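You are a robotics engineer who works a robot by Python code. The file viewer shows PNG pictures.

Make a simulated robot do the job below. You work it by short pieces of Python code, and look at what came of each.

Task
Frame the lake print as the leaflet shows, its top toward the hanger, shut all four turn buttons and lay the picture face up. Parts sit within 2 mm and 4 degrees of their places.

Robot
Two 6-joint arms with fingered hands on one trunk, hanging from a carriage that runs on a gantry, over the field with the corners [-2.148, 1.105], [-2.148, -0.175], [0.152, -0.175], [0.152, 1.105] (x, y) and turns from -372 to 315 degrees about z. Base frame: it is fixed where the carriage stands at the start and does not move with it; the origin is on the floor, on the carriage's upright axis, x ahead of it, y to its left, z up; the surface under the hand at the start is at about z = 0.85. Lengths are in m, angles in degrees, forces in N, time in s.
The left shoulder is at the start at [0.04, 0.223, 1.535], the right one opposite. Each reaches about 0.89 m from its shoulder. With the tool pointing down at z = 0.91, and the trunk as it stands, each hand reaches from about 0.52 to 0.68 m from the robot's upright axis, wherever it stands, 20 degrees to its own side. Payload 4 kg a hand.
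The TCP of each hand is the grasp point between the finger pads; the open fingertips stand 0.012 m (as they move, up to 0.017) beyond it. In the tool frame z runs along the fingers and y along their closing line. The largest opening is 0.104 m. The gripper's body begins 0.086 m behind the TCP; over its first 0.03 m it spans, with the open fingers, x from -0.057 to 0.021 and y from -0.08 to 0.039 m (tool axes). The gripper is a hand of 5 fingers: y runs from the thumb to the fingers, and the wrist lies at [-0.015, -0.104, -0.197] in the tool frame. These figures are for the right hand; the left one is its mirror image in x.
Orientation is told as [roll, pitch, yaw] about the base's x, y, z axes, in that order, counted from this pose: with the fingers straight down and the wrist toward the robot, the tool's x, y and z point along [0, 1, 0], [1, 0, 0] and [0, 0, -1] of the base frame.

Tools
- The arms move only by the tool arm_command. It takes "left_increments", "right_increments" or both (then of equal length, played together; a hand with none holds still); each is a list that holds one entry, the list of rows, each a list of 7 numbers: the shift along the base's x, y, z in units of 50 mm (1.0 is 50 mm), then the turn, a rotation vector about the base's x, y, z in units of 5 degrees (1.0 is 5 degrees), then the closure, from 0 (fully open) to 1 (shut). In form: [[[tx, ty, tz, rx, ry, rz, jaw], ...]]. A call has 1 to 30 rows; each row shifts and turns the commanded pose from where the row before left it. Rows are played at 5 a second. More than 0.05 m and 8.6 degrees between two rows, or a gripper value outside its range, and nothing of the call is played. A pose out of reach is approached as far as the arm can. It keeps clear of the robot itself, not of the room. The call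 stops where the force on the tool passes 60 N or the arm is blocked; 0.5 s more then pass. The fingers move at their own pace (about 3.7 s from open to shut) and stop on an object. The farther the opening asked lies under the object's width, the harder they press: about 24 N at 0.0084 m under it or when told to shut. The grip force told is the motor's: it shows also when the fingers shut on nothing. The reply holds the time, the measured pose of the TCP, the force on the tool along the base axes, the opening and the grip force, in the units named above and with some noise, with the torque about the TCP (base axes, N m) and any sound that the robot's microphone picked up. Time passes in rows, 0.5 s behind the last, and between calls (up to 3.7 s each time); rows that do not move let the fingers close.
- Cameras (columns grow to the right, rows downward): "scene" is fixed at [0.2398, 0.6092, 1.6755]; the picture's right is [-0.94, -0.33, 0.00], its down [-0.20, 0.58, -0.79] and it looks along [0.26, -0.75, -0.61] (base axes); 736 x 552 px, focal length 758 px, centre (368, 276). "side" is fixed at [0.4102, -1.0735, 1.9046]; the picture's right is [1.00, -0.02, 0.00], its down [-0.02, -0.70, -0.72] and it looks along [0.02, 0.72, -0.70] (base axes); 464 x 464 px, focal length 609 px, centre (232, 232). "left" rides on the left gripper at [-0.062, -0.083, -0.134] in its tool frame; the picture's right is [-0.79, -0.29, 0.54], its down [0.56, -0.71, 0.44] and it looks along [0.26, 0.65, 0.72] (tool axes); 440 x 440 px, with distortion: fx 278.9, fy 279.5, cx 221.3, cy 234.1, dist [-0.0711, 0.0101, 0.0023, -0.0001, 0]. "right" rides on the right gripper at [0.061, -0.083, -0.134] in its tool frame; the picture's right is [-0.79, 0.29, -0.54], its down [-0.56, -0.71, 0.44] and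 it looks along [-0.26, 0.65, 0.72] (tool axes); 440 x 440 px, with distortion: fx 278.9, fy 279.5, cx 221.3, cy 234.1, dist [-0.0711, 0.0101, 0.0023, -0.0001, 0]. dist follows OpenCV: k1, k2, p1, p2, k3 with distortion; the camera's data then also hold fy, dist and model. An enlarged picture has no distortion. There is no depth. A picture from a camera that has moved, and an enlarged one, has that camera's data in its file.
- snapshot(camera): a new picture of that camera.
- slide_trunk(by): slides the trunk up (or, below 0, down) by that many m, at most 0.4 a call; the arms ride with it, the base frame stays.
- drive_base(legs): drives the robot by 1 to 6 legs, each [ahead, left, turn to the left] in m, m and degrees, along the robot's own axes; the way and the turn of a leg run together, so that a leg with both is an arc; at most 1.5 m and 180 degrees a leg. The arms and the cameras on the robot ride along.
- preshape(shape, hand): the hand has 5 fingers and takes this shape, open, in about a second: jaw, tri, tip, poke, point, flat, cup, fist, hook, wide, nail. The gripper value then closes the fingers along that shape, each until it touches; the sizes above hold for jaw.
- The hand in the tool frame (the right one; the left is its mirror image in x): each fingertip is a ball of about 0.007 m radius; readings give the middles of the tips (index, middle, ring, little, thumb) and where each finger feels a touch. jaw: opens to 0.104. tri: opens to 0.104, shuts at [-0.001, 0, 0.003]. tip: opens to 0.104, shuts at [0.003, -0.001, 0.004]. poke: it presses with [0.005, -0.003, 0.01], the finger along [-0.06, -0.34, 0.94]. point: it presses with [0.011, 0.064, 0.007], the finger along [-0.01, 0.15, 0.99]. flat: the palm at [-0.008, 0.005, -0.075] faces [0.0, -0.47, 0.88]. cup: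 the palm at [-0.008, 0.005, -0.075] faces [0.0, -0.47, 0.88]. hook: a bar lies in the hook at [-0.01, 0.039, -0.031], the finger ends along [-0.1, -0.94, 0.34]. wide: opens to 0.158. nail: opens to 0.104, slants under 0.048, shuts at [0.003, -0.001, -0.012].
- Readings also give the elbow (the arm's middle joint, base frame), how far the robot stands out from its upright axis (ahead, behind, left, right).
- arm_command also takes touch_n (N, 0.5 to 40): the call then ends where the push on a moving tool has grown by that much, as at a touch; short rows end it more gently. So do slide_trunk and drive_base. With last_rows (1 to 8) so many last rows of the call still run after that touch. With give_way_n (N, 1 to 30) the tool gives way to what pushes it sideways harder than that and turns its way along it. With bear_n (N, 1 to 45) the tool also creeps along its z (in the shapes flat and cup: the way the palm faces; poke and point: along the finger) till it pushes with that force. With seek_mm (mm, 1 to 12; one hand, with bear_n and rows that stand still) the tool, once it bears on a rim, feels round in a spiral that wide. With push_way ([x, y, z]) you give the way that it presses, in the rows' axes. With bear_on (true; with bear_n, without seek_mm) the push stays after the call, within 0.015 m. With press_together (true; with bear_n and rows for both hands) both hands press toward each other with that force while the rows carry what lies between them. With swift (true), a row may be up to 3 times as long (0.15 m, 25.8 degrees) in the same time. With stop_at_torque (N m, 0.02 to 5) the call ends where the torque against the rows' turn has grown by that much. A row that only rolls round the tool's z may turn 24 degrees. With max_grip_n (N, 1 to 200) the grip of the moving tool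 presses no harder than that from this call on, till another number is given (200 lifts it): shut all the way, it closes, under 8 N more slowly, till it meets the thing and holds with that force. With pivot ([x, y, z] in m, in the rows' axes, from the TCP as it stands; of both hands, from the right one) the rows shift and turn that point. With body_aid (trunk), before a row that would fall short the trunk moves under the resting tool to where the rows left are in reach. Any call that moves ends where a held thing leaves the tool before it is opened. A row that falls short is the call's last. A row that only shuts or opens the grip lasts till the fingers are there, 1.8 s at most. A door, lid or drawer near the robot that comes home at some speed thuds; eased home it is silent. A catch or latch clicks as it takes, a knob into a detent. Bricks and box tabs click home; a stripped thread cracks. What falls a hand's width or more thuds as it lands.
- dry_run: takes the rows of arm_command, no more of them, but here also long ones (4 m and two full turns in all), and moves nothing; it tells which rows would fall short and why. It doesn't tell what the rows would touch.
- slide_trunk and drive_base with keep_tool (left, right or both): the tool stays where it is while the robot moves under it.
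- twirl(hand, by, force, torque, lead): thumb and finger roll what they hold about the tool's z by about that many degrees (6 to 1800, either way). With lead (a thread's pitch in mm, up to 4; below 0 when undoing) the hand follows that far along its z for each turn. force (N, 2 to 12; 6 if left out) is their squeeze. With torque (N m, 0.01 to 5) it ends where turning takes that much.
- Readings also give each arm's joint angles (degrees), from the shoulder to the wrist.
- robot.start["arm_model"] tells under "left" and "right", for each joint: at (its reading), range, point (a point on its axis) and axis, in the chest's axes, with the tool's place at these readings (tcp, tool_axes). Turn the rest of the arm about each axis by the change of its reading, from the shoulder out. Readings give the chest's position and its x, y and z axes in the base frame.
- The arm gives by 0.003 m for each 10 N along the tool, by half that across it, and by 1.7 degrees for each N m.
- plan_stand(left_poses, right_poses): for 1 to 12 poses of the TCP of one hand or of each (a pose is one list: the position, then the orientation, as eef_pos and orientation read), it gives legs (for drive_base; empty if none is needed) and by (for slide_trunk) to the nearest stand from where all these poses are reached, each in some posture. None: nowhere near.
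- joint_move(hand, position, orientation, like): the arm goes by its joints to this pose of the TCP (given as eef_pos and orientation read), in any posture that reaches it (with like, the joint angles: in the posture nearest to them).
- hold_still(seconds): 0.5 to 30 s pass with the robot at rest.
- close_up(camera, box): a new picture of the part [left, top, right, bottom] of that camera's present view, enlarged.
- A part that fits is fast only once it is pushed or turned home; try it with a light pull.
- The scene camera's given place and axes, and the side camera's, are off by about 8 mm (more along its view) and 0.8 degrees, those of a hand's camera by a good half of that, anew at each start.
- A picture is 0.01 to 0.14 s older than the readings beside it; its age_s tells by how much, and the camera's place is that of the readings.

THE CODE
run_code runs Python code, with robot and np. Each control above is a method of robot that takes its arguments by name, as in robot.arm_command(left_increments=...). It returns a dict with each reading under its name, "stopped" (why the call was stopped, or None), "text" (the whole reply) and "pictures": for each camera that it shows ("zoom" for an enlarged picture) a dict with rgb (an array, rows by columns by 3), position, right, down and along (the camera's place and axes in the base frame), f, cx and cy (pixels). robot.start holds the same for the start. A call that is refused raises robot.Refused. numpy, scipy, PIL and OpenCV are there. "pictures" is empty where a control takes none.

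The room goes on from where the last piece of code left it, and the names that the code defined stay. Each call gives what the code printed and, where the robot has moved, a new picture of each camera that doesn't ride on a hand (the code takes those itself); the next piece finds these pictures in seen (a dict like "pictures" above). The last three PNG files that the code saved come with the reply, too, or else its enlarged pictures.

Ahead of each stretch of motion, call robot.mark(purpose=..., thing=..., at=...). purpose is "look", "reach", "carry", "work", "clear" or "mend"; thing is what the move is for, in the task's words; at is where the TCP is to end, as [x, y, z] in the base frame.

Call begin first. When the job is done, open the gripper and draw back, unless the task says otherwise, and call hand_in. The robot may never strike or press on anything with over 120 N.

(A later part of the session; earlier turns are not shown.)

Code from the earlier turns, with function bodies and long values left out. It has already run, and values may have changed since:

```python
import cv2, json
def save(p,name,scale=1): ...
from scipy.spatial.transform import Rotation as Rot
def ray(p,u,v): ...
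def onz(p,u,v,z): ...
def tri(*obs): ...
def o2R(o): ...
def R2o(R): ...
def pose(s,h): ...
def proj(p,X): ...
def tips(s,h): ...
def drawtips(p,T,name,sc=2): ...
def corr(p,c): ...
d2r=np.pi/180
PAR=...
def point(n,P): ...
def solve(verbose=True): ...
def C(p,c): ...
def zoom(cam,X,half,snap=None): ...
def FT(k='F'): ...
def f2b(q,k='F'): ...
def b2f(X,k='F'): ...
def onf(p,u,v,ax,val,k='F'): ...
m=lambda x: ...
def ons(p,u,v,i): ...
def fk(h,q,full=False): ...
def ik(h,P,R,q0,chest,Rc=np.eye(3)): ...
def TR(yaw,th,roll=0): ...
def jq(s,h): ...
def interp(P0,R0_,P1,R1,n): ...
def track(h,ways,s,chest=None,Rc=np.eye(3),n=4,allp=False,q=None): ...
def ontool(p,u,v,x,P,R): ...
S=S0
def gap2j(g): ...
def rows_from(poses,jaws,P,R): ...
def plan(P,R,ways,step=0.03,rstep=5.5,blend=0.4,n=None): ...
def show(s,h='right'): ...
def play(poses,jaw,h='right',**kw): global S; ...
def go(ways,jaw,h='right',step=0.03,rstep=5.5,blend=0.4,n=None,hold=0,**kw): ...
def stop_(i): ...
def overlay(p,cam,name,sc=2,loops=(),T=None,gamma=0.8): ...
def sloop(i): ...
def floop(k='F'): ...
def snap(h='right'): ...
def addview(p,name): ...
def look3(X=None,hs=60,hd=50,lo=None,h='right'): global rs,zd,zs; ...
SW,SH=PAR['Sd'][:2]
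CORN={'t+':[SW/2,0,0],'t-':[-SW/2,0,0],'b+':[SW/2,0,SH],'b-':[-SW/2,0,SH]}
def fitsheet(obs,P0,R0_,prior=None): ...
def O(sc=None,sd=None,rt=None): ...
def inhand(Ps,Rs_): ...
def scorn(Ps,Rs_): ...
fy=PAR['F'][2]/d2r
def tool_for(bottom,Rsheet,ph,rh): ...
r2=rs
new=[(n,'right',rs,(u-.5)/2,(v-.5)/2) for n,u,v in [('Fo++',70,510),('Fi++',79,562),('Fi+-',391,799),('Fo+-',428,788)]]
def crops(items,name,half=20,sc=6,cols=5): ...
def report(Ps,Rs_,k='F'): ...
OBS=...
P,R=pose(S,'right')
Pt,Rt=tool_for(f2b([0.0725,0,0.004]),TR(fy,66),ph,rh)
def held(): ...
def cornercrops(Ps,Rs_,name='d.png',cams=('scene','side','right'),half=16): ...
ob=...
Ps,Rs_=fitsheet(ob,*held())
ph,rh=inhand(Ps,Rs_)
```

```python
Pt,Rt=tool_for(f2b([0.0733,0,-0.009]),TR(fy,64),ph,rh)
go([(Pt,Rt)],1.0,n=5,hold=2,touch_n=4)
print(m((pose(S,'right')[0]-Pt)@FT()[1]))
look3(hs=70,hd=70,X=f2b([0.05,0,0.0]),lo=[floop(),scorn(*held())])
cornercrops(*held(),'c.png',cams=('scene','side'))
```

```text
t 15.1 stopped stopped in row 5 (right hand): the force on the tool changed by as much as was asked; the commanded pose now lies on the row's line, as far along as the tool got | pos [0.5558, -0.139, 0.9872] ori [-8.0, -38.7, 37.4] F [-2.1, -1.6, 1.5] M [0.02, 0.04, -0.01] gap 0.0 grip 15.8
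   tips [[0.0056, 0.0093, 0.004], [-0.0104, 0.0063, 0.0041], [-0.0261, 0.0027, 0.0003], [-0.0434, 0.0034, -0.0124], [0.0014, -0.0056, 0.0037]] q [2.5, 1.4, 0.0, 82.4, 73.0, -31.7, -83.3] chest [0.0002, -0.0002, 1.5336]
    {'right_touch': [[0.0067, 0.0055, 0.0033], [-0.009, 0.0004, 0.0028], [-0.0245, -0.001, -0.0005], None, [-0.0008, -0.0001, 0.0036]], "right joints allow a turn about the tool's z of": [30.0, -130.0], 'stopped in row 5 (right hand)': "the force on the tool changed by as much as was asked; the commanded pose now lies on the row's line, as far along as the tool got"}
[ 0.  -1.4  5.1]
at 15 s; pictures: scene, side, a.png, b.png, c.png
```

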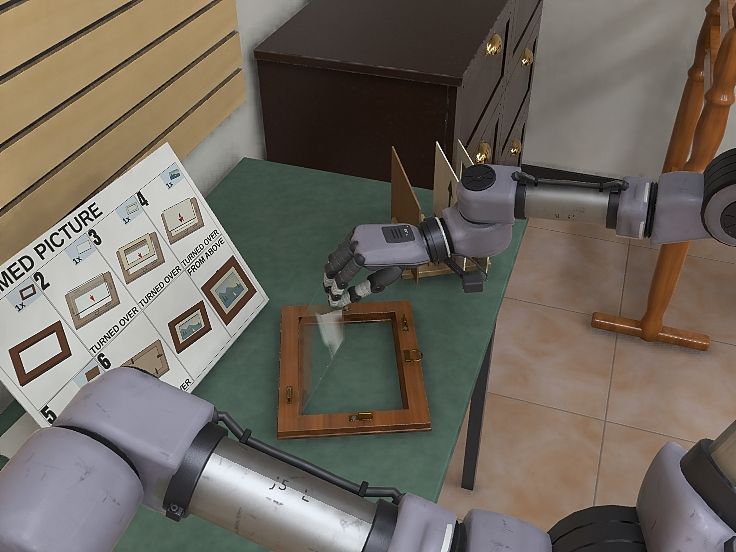

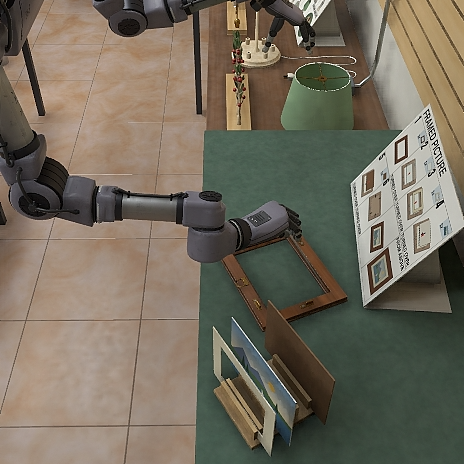

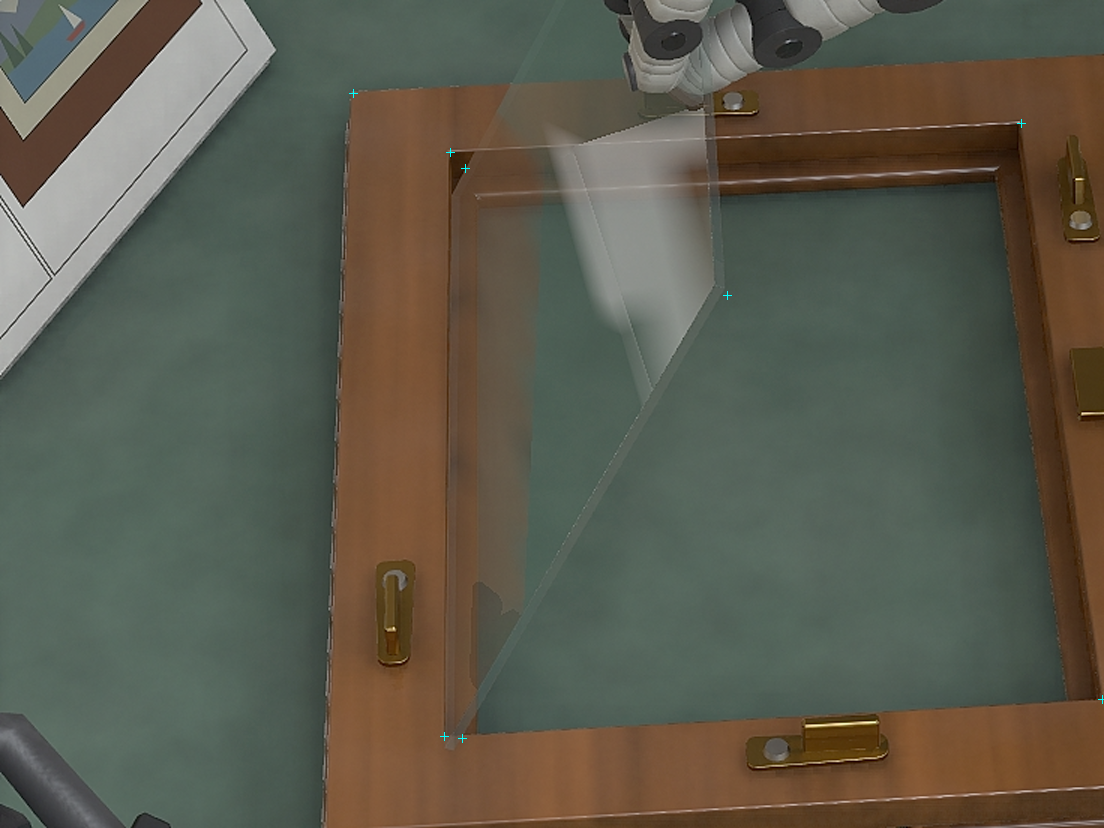

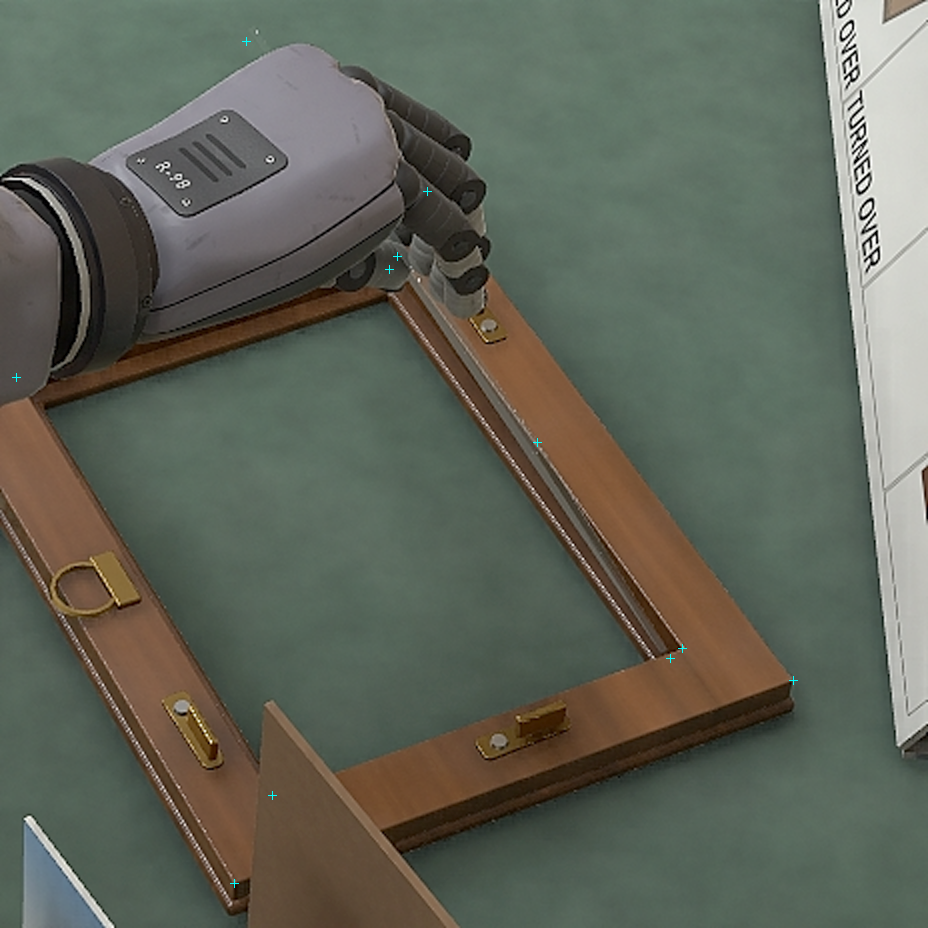

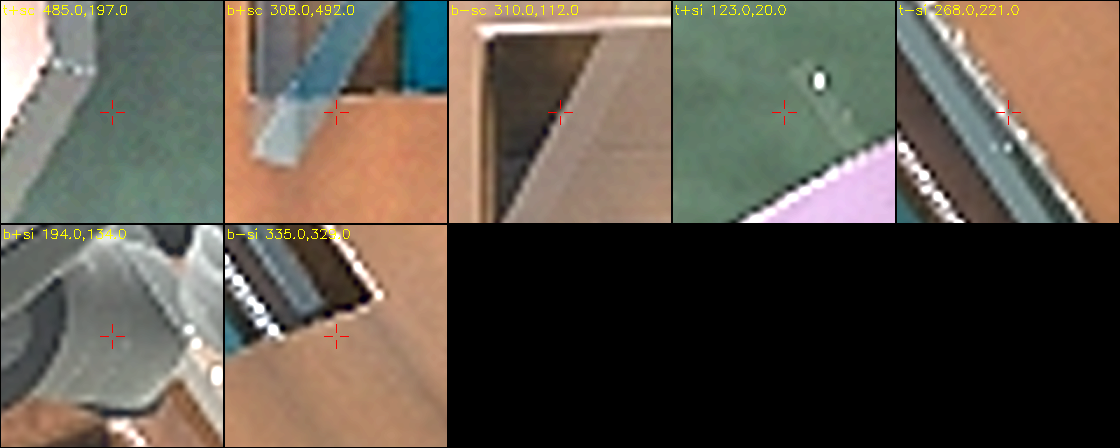

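```python
ob=[('t+','scene',zs,479.3,190.5),('b+','scene',zs,299.3,499),('b-','scene',zs,304.5,130),('t+','side',zd,126,13.5),('t-','side',zd,266.8,226)]
Ps,Rs_=fitsheet(ob,*held());ph,rh=inhand(Ps,Rs_);report(Ps,Rs_)
cornercrops(Ps,Rs_,'c.png')
```

```text
res {'t+sc': [-0.1, 0.1], 'b+sc': [-0.7, -0.9], 'b-sc': [0.8, 0.9], 't+si': [-1.3, 1.2], 't-si': [1.0, -1.3]}
in hand [ -0.2   3.9 -11.4] [12.8  2.5 12.9]
corners t+ t- b- b+ [[8.5, 100.3, 136.4], [8.0, -101.3, 126.3], [75.3, -94.7, -9.1], [75.8, 106.9, 1.0]] beta 63.5
at 15 s; pictures: c.png
```

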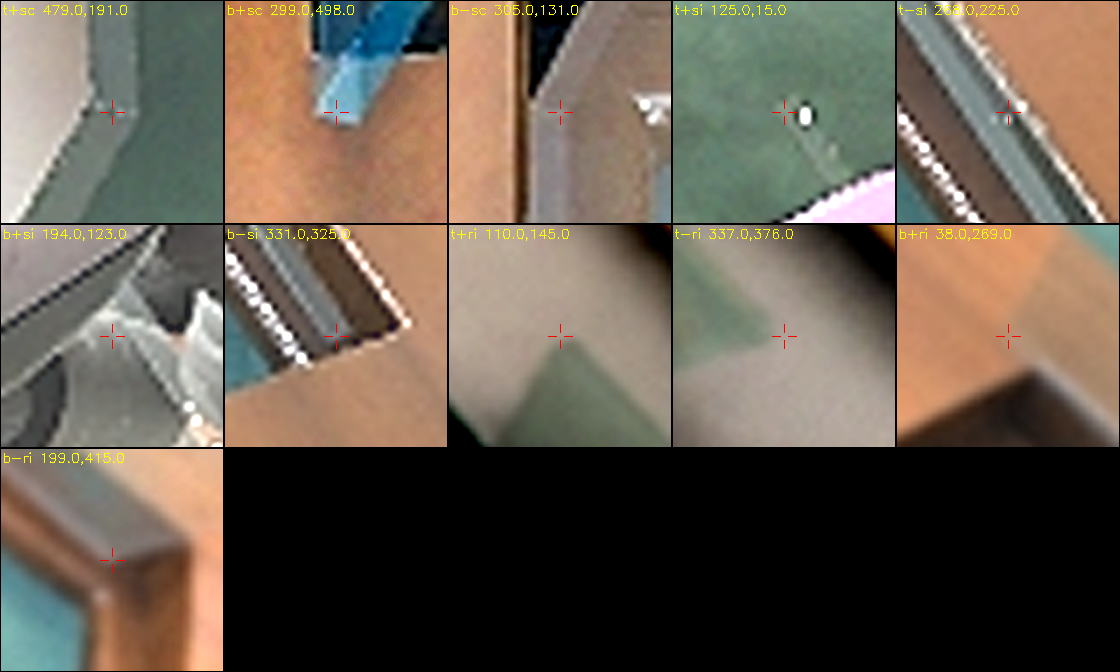

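```python
def RS(beta,tilt=0,k='F'): return TR(PAR[k][2]/d2r,beta)@Rot.from_euler('y',tilt,degrees=True).as_matrix()  # tilt>0: the +v corner is higher
W0=tool_for(f2b([0.0745,0.005,-0.0015]),RS(63.5,2.8),ph,rh)
W1=tool_for(f2b([0.0730,-0.0012,-0.0025]),RS(63,1.8),ph,rh)
robot.mark(purpose='mend',thing='glass pane',at=list(W1[0]))
go([W0,W1],1.0,n=5,step=0.002,rstep=0.5,hold=2)
report(*held())
look3(hs=70,hd=70,X=f2b([0.05,0,0.0]),lo=[floop(),scorn(*held())])
cornercrops(*held(),'c.png')
```

```text
t 16.6 stopped None | pos [0.5538, -0.1455, 0.9864] ori [-9.9, -39.0, 39.8] F [-0.8, 0.0, -1.5] M [0.03, 0.06, 0.05] gap 0.0 grip 16.0
   tips [[0.0053, 0.0079, 0.0043], [-0.0104, 0.0063, 0.0041], [-0.0261, 0.0027, 0.0003], [-0.0434, 0.0034, -0.0124], [0.0002, -0.0047, 0.0033]] q [2.5, 2.8, 0.0, 82.1, 76.2, -32.6, -86.6] chest [0.0002, -0.0001, 1.5336]
    {'left_mean force': [0.14, 0.13, 0.23], 'right_mean force': [0.27, 0.09, -1.74], 'right_touch': [[0.0073, 0.0039, 0.0031], [-0.0088, 0.0007, 0.0018], [-0.0255, -0.0008, -0.0008], None, [-0.0012, -0.0002, 0.004]], "right joints allow a turn about the tool's z of": [30.0, -130.0]}
corners t+ t- b- b+ [[1.8, 95.3, 133.1], [5.6, -106.4, 127.8], [74.4, -101.5, -6.9], [70.6, 100.2, -1.6]] beta 62.9
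at 17 s; pictures: scene, side, a.png, b.png, c.png
```

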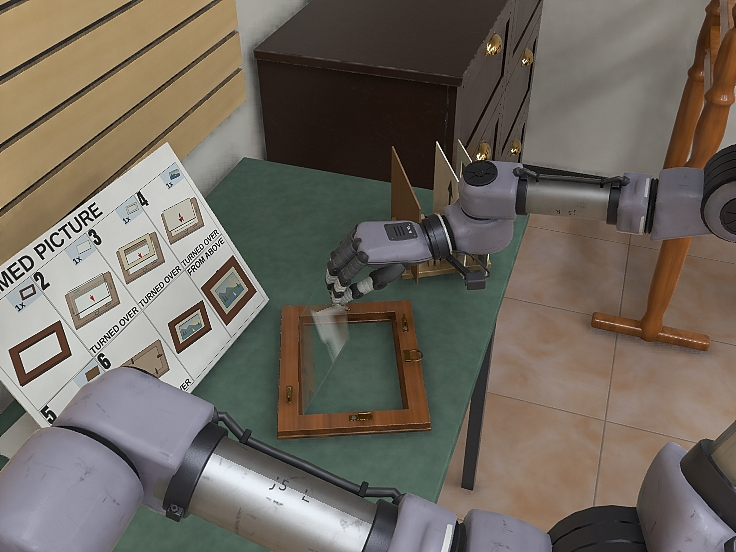

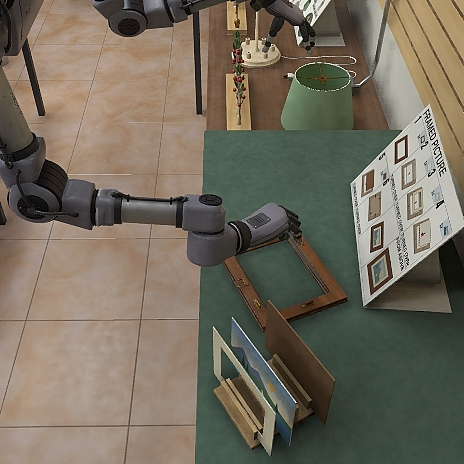

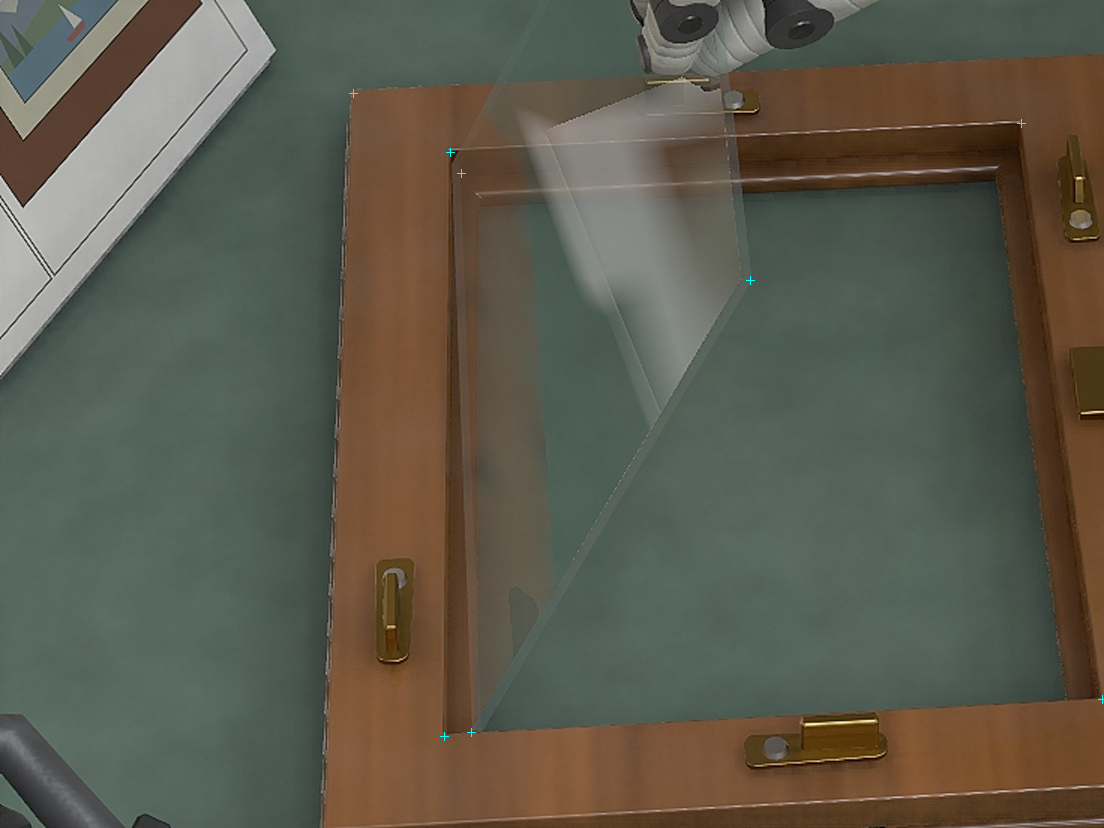

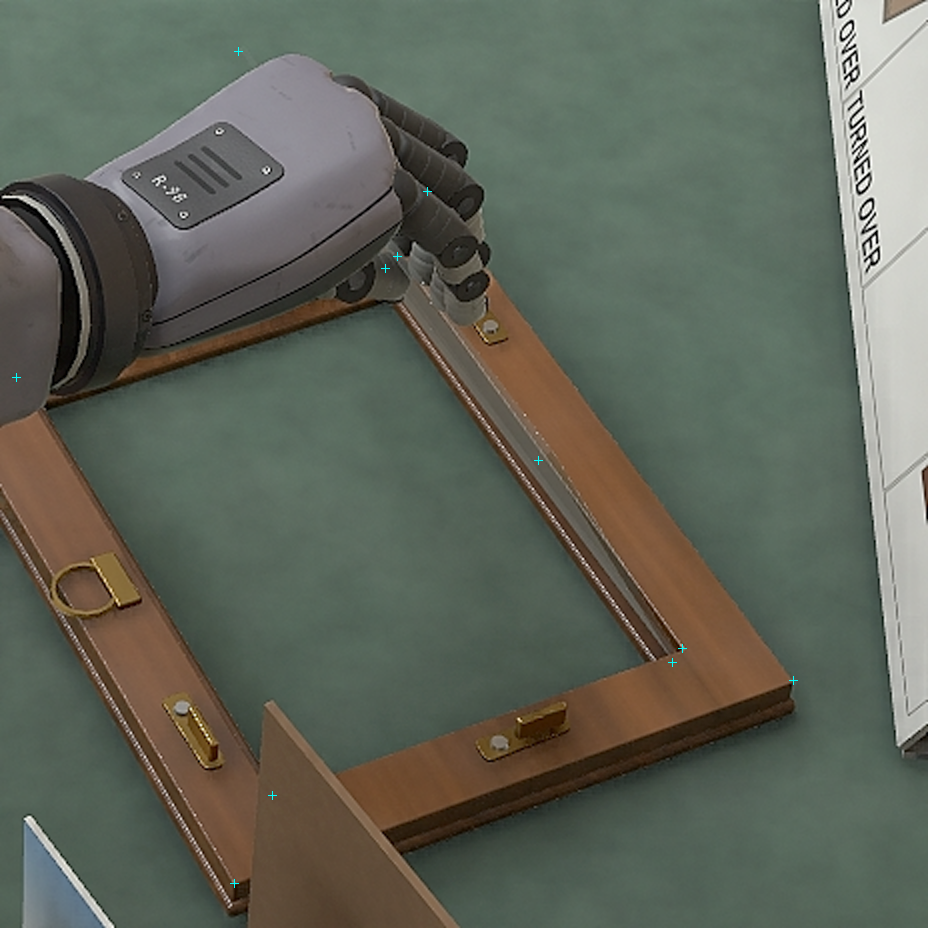

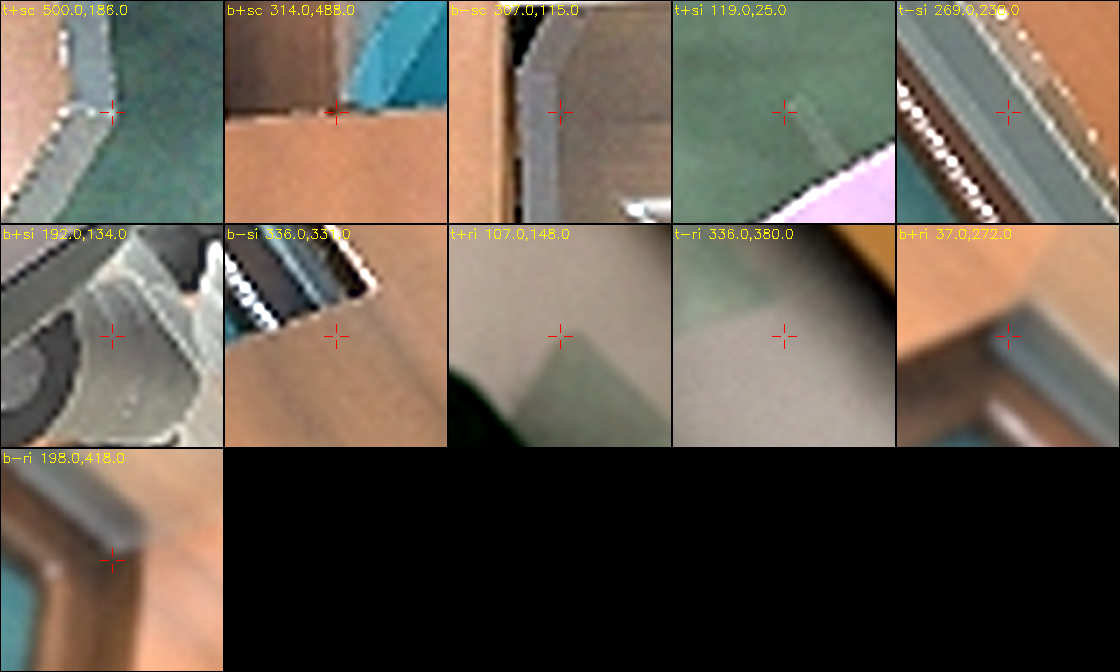

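```python
ob=[('t+','scene',zs,496.7,186),('b+','scene',zs,317.5,488.5),('b-','scene',zs,304,109.5),('t+','side',zd,120.5,22.5),('t+','right',rs,108,146.5)]
Ps,Rs_=fitsheet(ob,*held());ph,rh=inhand(Ps,Rs_);report(Ps,Rs_)
RT=0.0075
def thumb_tool(g): return np.array([0,-(0.0085+0.485*g) if g>0 else -0.0075,0.003])
def thumb_c(beta,alpha,e,Au,Az,v=0):
    b=beta*d2r;a=alpha*d2r;A=np.array([Au,v,Az]);d=np.array([-np.cos(b),0,np.sin(b)]);n=np.array([-np.sin(b),0,-np.cos(b)])
    if b>=a: return A+(SH-e-RT*(b-a))*d+RT*n
    return A+SH*d-e*np.array([-np.cos(a),0,np.sin(a)])-RT*np.array([np.sin(a),0,np.cos(a)])
def alpha_of(R,g,k='F'):
    s=(34-420*g)*d2r;a=(R@np.array([0,-np.sin(s),-np.cos(s)]))@FT(k)[1];return np.arctan2(a[2],-a[0])/d2r
def arc(P0,R0_,beta0,Au,Az,gend=0.045,thend=60,eend=0.008,czend=0.0135,n=15,k='F'):
    c0=b2f(P0+R0_@thumb_tool(0),k);b=beta0*d2r
    de=SH-(c0-[Au,0,Az])@np.array([-np.cos(b),0,np.sin(b)]);e0=de-RT*(beta0-alpha_of(R0_,0,k))*d2r
    R1=TR(PAR[k][2]/d2r+3,thend);a1=alpha_of(R1,gend,k);eend=min(eend,e0)
    bend=np.arcsin((czend+eend*np.sin(a1*d2r)+RT*np.cos(a1*d2r)-Az)/SH)/d2r
    w=np.array([min(1,(i+2)/7,(n-i)/3) for i in range(n)]);s=np.cumsum(w)/w.sum();rv=Rot.from_matrix(R1@R0_.T).as_rotvec()
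    ps=[];js=[]
    for i in range(n):
        g=min(gend,0.005*(i+1));R=Rot.from_rotvec(rv*s[i]).as_matrix()@R0_;be=beta0+(bend-beta0)*s[i];al=alpha_of(R,g,k)
        c=thumb_c(be,al,e0+(eend-e0)*s[i]**3,Au,Az,c0[1]);ps.append((f2b(c,k)-R@thumb_tool(g),R));js.append(gap2j(g))
    print('de',m(de),'e0',m(e0),'alpha',round(a1),'beta end',round(bend,1),'c0',m(c0),'c end',m(c))
    return ps,js
W=tool_for(f2b([0.0745,0,-0.0092]),RS(60),ph,Rot.from_euler('x',-3,degrees=True).as_matrix()@rh)
p1=plan(*pose(S,'right'),[W],n=3)
p2,j2=arc(*W,60,0.0738,-0.010)
rows=rows_from(p1+p2,[1]*3+j2,*pose(S,'right'));print(np.round(rows,2))
print(robot.dry_run(right_increments=[rows])['text'])
track('right',(p1+p2)[::3]+[p2[-1]],S,n=1)
```

```text
res {'t+sc': [-0.6, 0.5], 'b+sc': [0.3, -1.1], 'b-sc': [-0.2, 0.6], 't+si': [-0.8, 0.4], 't+ri': [0.0, -0.3]}
in hand [  0.1   7.4 -11.8] [13.8  2.3 11.8]
corners t+ t- b- b+ [[2.9, 96.4, 134.1], [9.2, -105.3, 131.8], [75.6, -101.7, -4.1], [69.4, 100.0, -1.8]] beta 63.9
de 16.9 e0 11.1 alpha 45 beta end 13.2 c0 [ -2.5  -3.6 101.2] c end [-73.2  -3.6  13.5]
[[-0.04  0.01 -0.06 -0.03 -0.07 -0.11  1.  ]
 [-0.08  0.01 -0.11 -0.06 -0.14 -0.22  1.  ]
 [-0.04  0.01 -0.06 -0.03 -0.07 -0.11  1.  ]
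 [ 0.04  0.03  0.05  0.01  0.06 -0.03  0.95]
 [-0.03 -0.01 -0.01  0.02  0.1  -0.04  0.9 ]
 [-0.05 -0.01 -0.02  0.03  0.13 -0.06  0.86]
 [-0.07 -0.02 -0.05  0.03  0.16 -0.07  0.81]
 [-0.08 -0.03 -0.07  0.04  0.19 -0.09  0.76]
 [-0.09 -0.04 -0.1   0.05  0.22 -0.1   0.71]
 [-0.09 -0.04 -0.11  0.05  0.22 -0.1   0.66]
 [-0.08 -0.03 -0.12  0.05  0.22 -0.1   0.62]
 [-0.08 -0.04 -0.15  0.05  0.22 -0.1   0.57]
 [-0.1  -0.05 -0.18  0.05  0.22 -0.1   0.57]
 [-0.09 -0.05 -0.19  0.05  0.22 -0.1   0.57]
 [-0.08 -0.04 -0.19  0.05  0.22 -0.1   0.57]
 [-0.06 -0.04 -0.2   0.05  0.22 -0.1   0.57]
 [-0.04 -0.02 -0.13  0.03  0.15 -0.07  0.57]
 [-0.02 -0.01 -0.07  0.02  0.07 -0.03  0.57]]
every row is in reach
right fingertips at the last pose, as now bent (base frame): [[0.506, -0.154, 0.9], [0.512, -0.169, 0.899], [0.515, -0.186, 0.901], [0.517, -0.205, 0.911], [0.498, -0.165, 0.894]]
[ 0.552 -0.145  0.984] [-10. -39.  40.] q [  2.   3.  82.  77. -32. -88.] err 0.0 elbow [ 0.08 -0.24  1.19]
[ 0.548 -0.143  0.978] [-11. -39.  38.] q [  1.   2.  82.  78. -30. -90.] err 0.0 elbow [ 0.08 -0.23  1.19]
[ 0.54  -0.145  0.974] [ -9. -38.  36.] q [ -0.   1.  84.  74. -29. -85.] err 0.0 elbow [ 0.07 -0.23  1.19]
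[ 0.527 -0.15   0.96 ] [ -6. -36.  33.] q [ -2.   1.  84.  70. -29. -81.] err 0.0 elbow [ 0.06 -0.23  1.19]
[ 0.514 -0.156  0.937] [ -3. -33.  30.] q [ -2.   1.  81.  70. -28. -79.] err 0.0 elbow [ 0.06 -0.23  1.19]
[ 0.503 -0.163  0.908] [ -1. -31.  27.] q [ -1.   2.  77.  72. -26. -79.] err 0.0 elbow [ 0.06 -0.24  1.19]
[ 0.5   -0.164  0.898] [ -0. -30.  26.] q [ -1.   2.  74.  73. -26. -80.] err 0.0 elbow [ 0.07 -0.24  1.19]
at 17 s; pictures: scene, side
```

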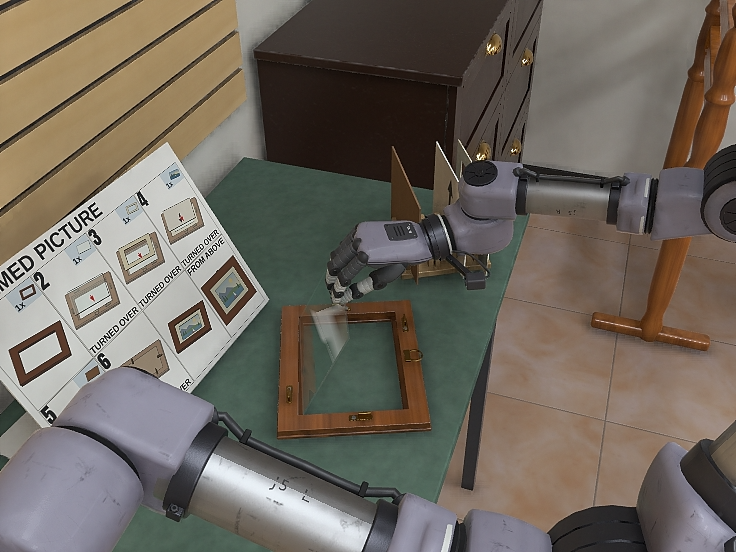

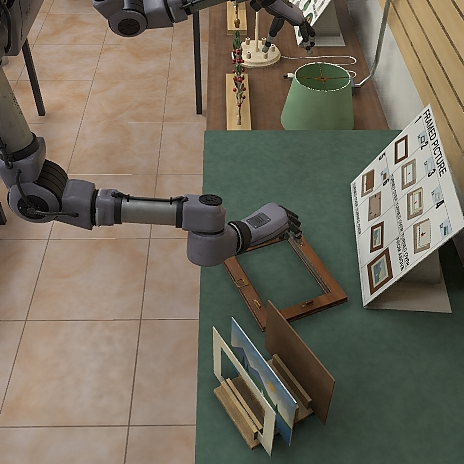

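```python
ph=np.array([0,0.005,-0.0116]);rh=Rot.from_rotvec(np.array([13.2,2.3,12])*d2r).as_matrix()
W=tool_for(f2b([0.0745,0,-0.0092]),RS(59),ph,Rot.from_euler('x',-4,degrees=True).as_matrix()@rh)
p1=plan(*pose(S,'right'),[W],n=3)
p2,j2=arc(*W,59,0.0738,-0.010)
robot.mark(purpose='carry',thing='glass pane',at=list(p2[-1][0]))
play(p1+p2[:8],[1]*3+j2[:8])
print(m((pose(S,'right')[0]-p2[7][0])@FT()[1]),R2o(p2[7][1]),m(b2f(tips(S,'right'))))
look3(hs=85,hd=80,X=f2b([0.0,0,0.02]),lo=[floop()])
```

```text
de 16.0 e0 10.4 alpha 45 beta end 13.2 c0 [ -3.3  -3.1 101.5] c end [-73.2  -3.1  13.5]
t 19.2 stopped None | pos [0.521, -0.1502, 0.9527] ori [-5.6, -35.0, 32.0] F [0.0, -0.3, -1.5] M [0.02, 0.0, -0.04] gap 0.0441 grip 0.0
   tips [[0.0082, 0.0278, 0.0042], [-0.0097, 0.0264, 0.0039], [-0.0282, 0.0265, 0.0008], [-0.0487, 0.0272, -0.0119], [0.0005, -0.0347, 0.002]] q [-1.9, 0.8, 0.0, 83.0, 69.2, -27.9, -79.8] chest [0.0003, -0.0002, 1.5336]
    {'right_touch': [None, None, None, None, [-0.0011, -0.0289, -0.0049]], "right joints allow a turn about the tool's z of": [30.0, -140.0]}
[-0.1  2.  -0.4] [ -5.4792 -34.8226  32.01  ] [[  0.2  14.1  97.4]
 [  0.7  -3.8  98.3]
 [  0.8 -22.1 102.4]
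 [ -3.9 -42.3 114.8]
 [-50.9  -1.4  64. ]]
at 19 s; pictures: scene, side, a.png, b.png, c.png
```

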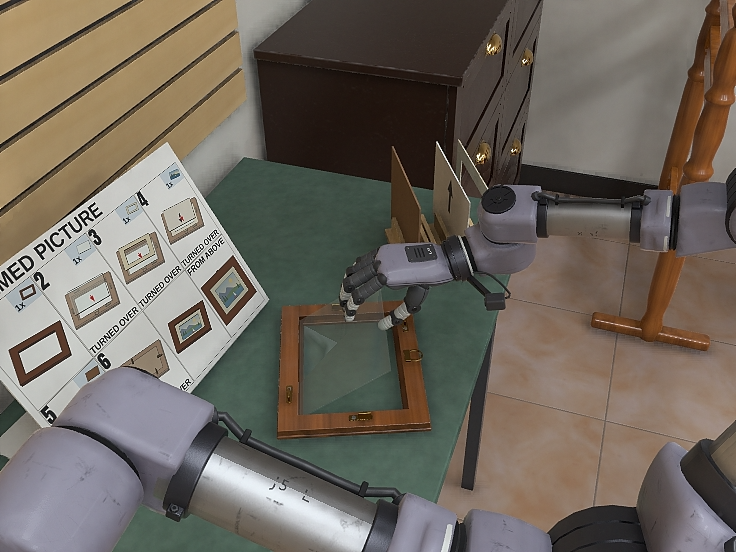

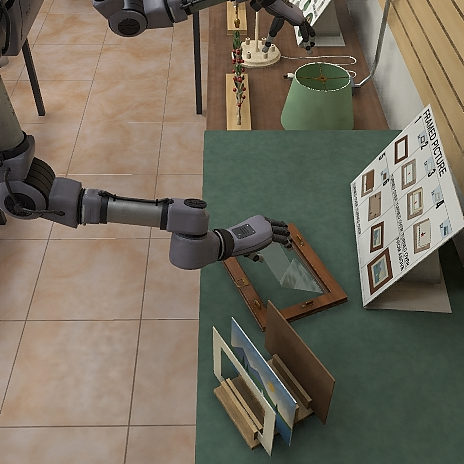

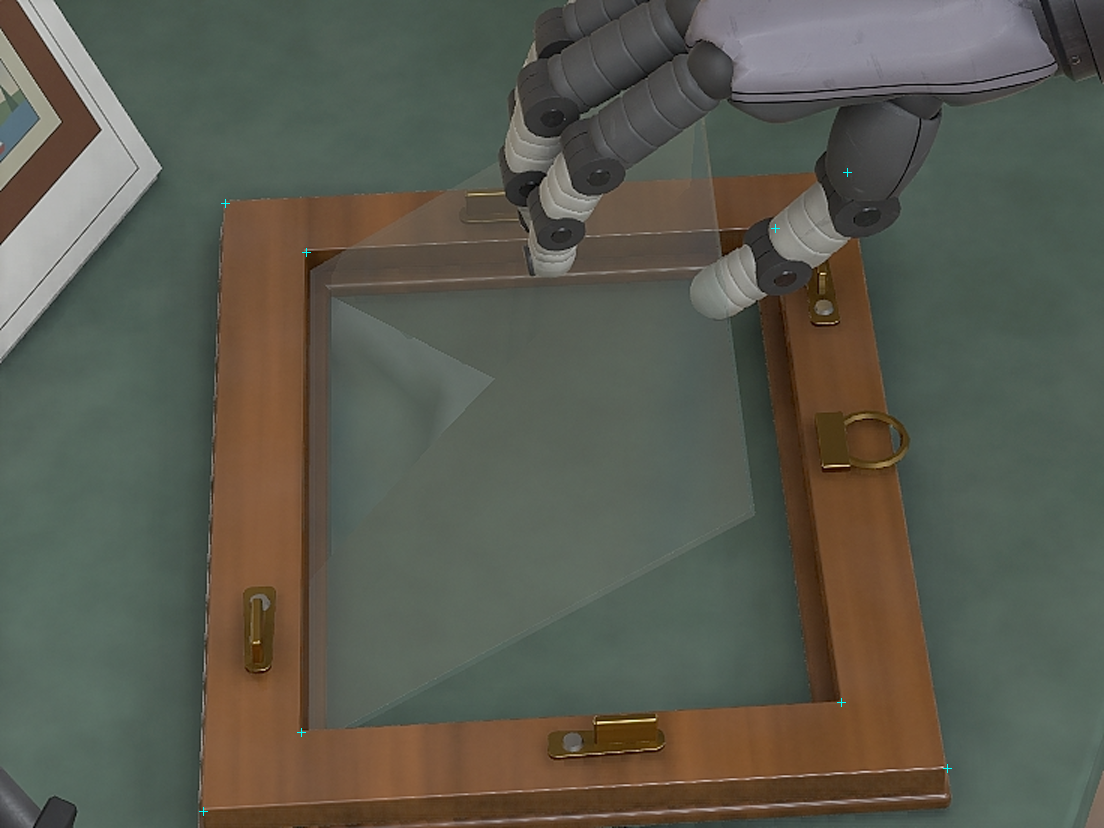

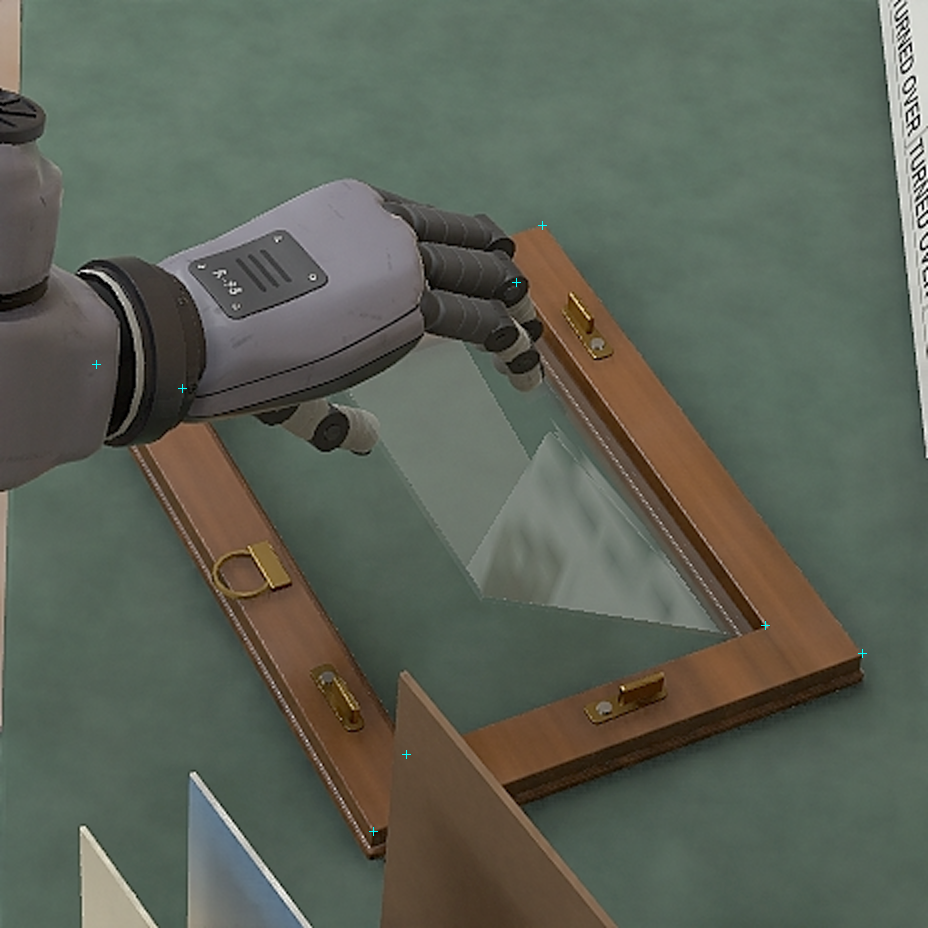

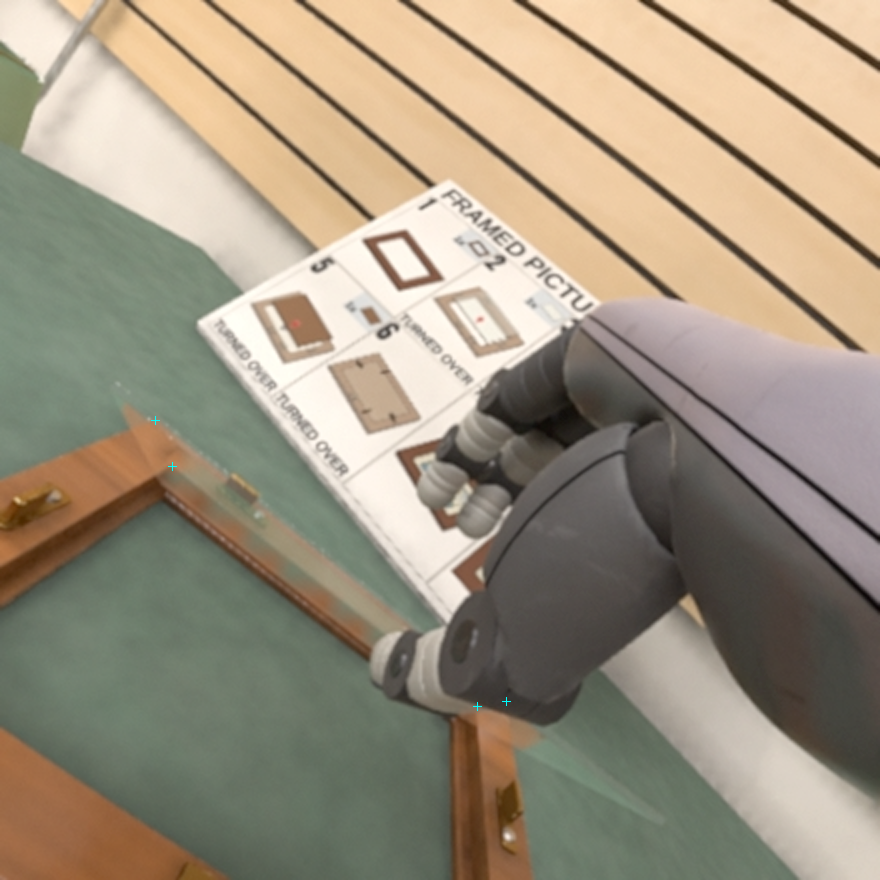

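```python
def lean(beta,Au=0.0745,Az=-0.009,k='F'):
    Rr=RS(beta,0,k);return f2b([Au,0,Az],k)-Rr@np.array([0,0,SH]),Rr
ob=O({'t+':(753,514),'b-':(312,271)},{'t-':(483,598)},{'t+':(116,383),'t-':(665,821)})
Ps,Rs_=fitsheet(ob,*lean(33));report(Ps,Rs_)
cornercrops(Ps,Rs_,'c.png')
P,R=pose(S,'right');print('touch',m(b2f(P+R@np.array(S['right_touch'][4]))))
print('IP',m(b2f(tri((C(zs,'scene'),780/1.5,268/1.5),(C(zd,'side'),328/2,424/2))[0])),'tip',m(b2f(tri((C(zs,'scene'),714/1.5,294/1.5),(C(zd,'side'),361/2,432/2))[0])))
```

```text
res {'t+sc': [-1.1, -1.8], 'b-sc': [-0.5, 0.5], 't-si': [-0.8, -2.0], 't+ri': [-1.5, 1.1], 't-ri': [0.1, 0.9]}
corners t+ t- b- b+ [[-50.8, 100.5, 76.8], [-50.3, -101.3, 76.8], [75.4, -101.0, -7.3], [75.0, 100.8, -7.3]] beta 33.8
touch [-50.   -2.2  73.1]
IP [-65.8  -1.6  74.1] tip [-48.9  -2.   63.7]
at 19 s; pictures: c.png
```

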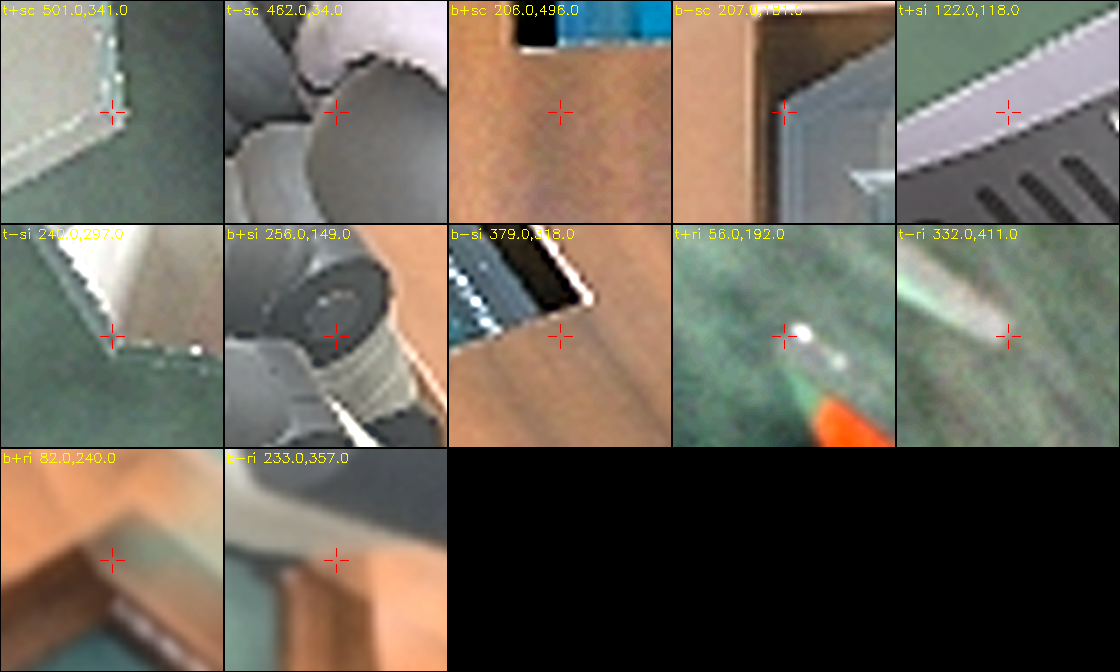

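```python
def arc2(Et,ct,Au,Az,R1,cz,n,k='F'):
    P,R=pose(S,'right');E=b2f(P+R@Et,k);rad=np.hypot(E[0]-Au,E[2]-Az);b0=np.arcsin((E[2]-Az)/rad)
    b1=np.arcsin((cz+(R1@(Et-ct))[2]-Az)/rad);rv=Rot.from_matrix(R1@R.T).as_rotvec()
    w=np.array([min(1,(i+1)/2,(n-i)/3) for i in range(n)]);ps=[]
    for s in np.cumsum(w)/w.sum():
        b=b0+(b1-b0)*s;Ri=Rot.from_rotvec(rv*s).as_matrix()@R
        ps.append((f2b([Au-rad*np.cos(b),E[1],Az+rad*np.sin(b)],k)-Ri@Et,Ri))
    print('rad',m(rad),b0/d2r,b1/d2r);return ps
Et=np.array([-0.0005,-0.0275,-0.005]);ct=np.array(S['right_fingertips'][4])
ps=arc2(Et,ct,0.0745,-0.0095,TR(fy+3,68),0.0135,8)
play(ps,j2[7])
print(m((pose(S,'right')[0]-ps[-1][0])@FT()[1]),m(b2f(tips(S,'right'))))
look3(hs=85,hd=80,X=f2b([0.0,0,0.0]),lo=[floop()])
```

```text
rad 149.0 34.03968119654406 12.47429154035728
t 21.3 stopped None | pos [0.5053, -0.1604, 0.8961] ori [-0.3, -21.9, 25.7] F [-0.9, -0.7, -0.8] M [-0.01, -0.01, -0.01] gap 0.0406 grip 0.1
   tips [[0.0082, 0.0274, 0.0042], [-0.0097, 0.0264, 0.0039], [-0.0278, 0.0273, 0.0001], [-0.0495, 0.0281, -0.0124], [-0.0003, -0.028, 0.0025]] q [1.2, -2.0, 0.0, 74.8, 47.1, -28.6, -59.3] chest [0.0002, -0.0002, 1.5336]
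    {'right_touch': [None, None, None, None, [0.0, -0.0251, -0.0086]], "right joints allow a turn about the tool's z of": [20.0, -140.0]}
[ 1.4 -1.2  0.6] [[-15.7   8.6  35.3]
 [-16.   -9.3  35.2]
 [-15.8 -27.4  39.2]
 [-18.7 -49.2  51.2]
 [-67.3  -2.2  16.2]]
at 21 s; pictures: scene, side, a.png, b.png, c.png
```

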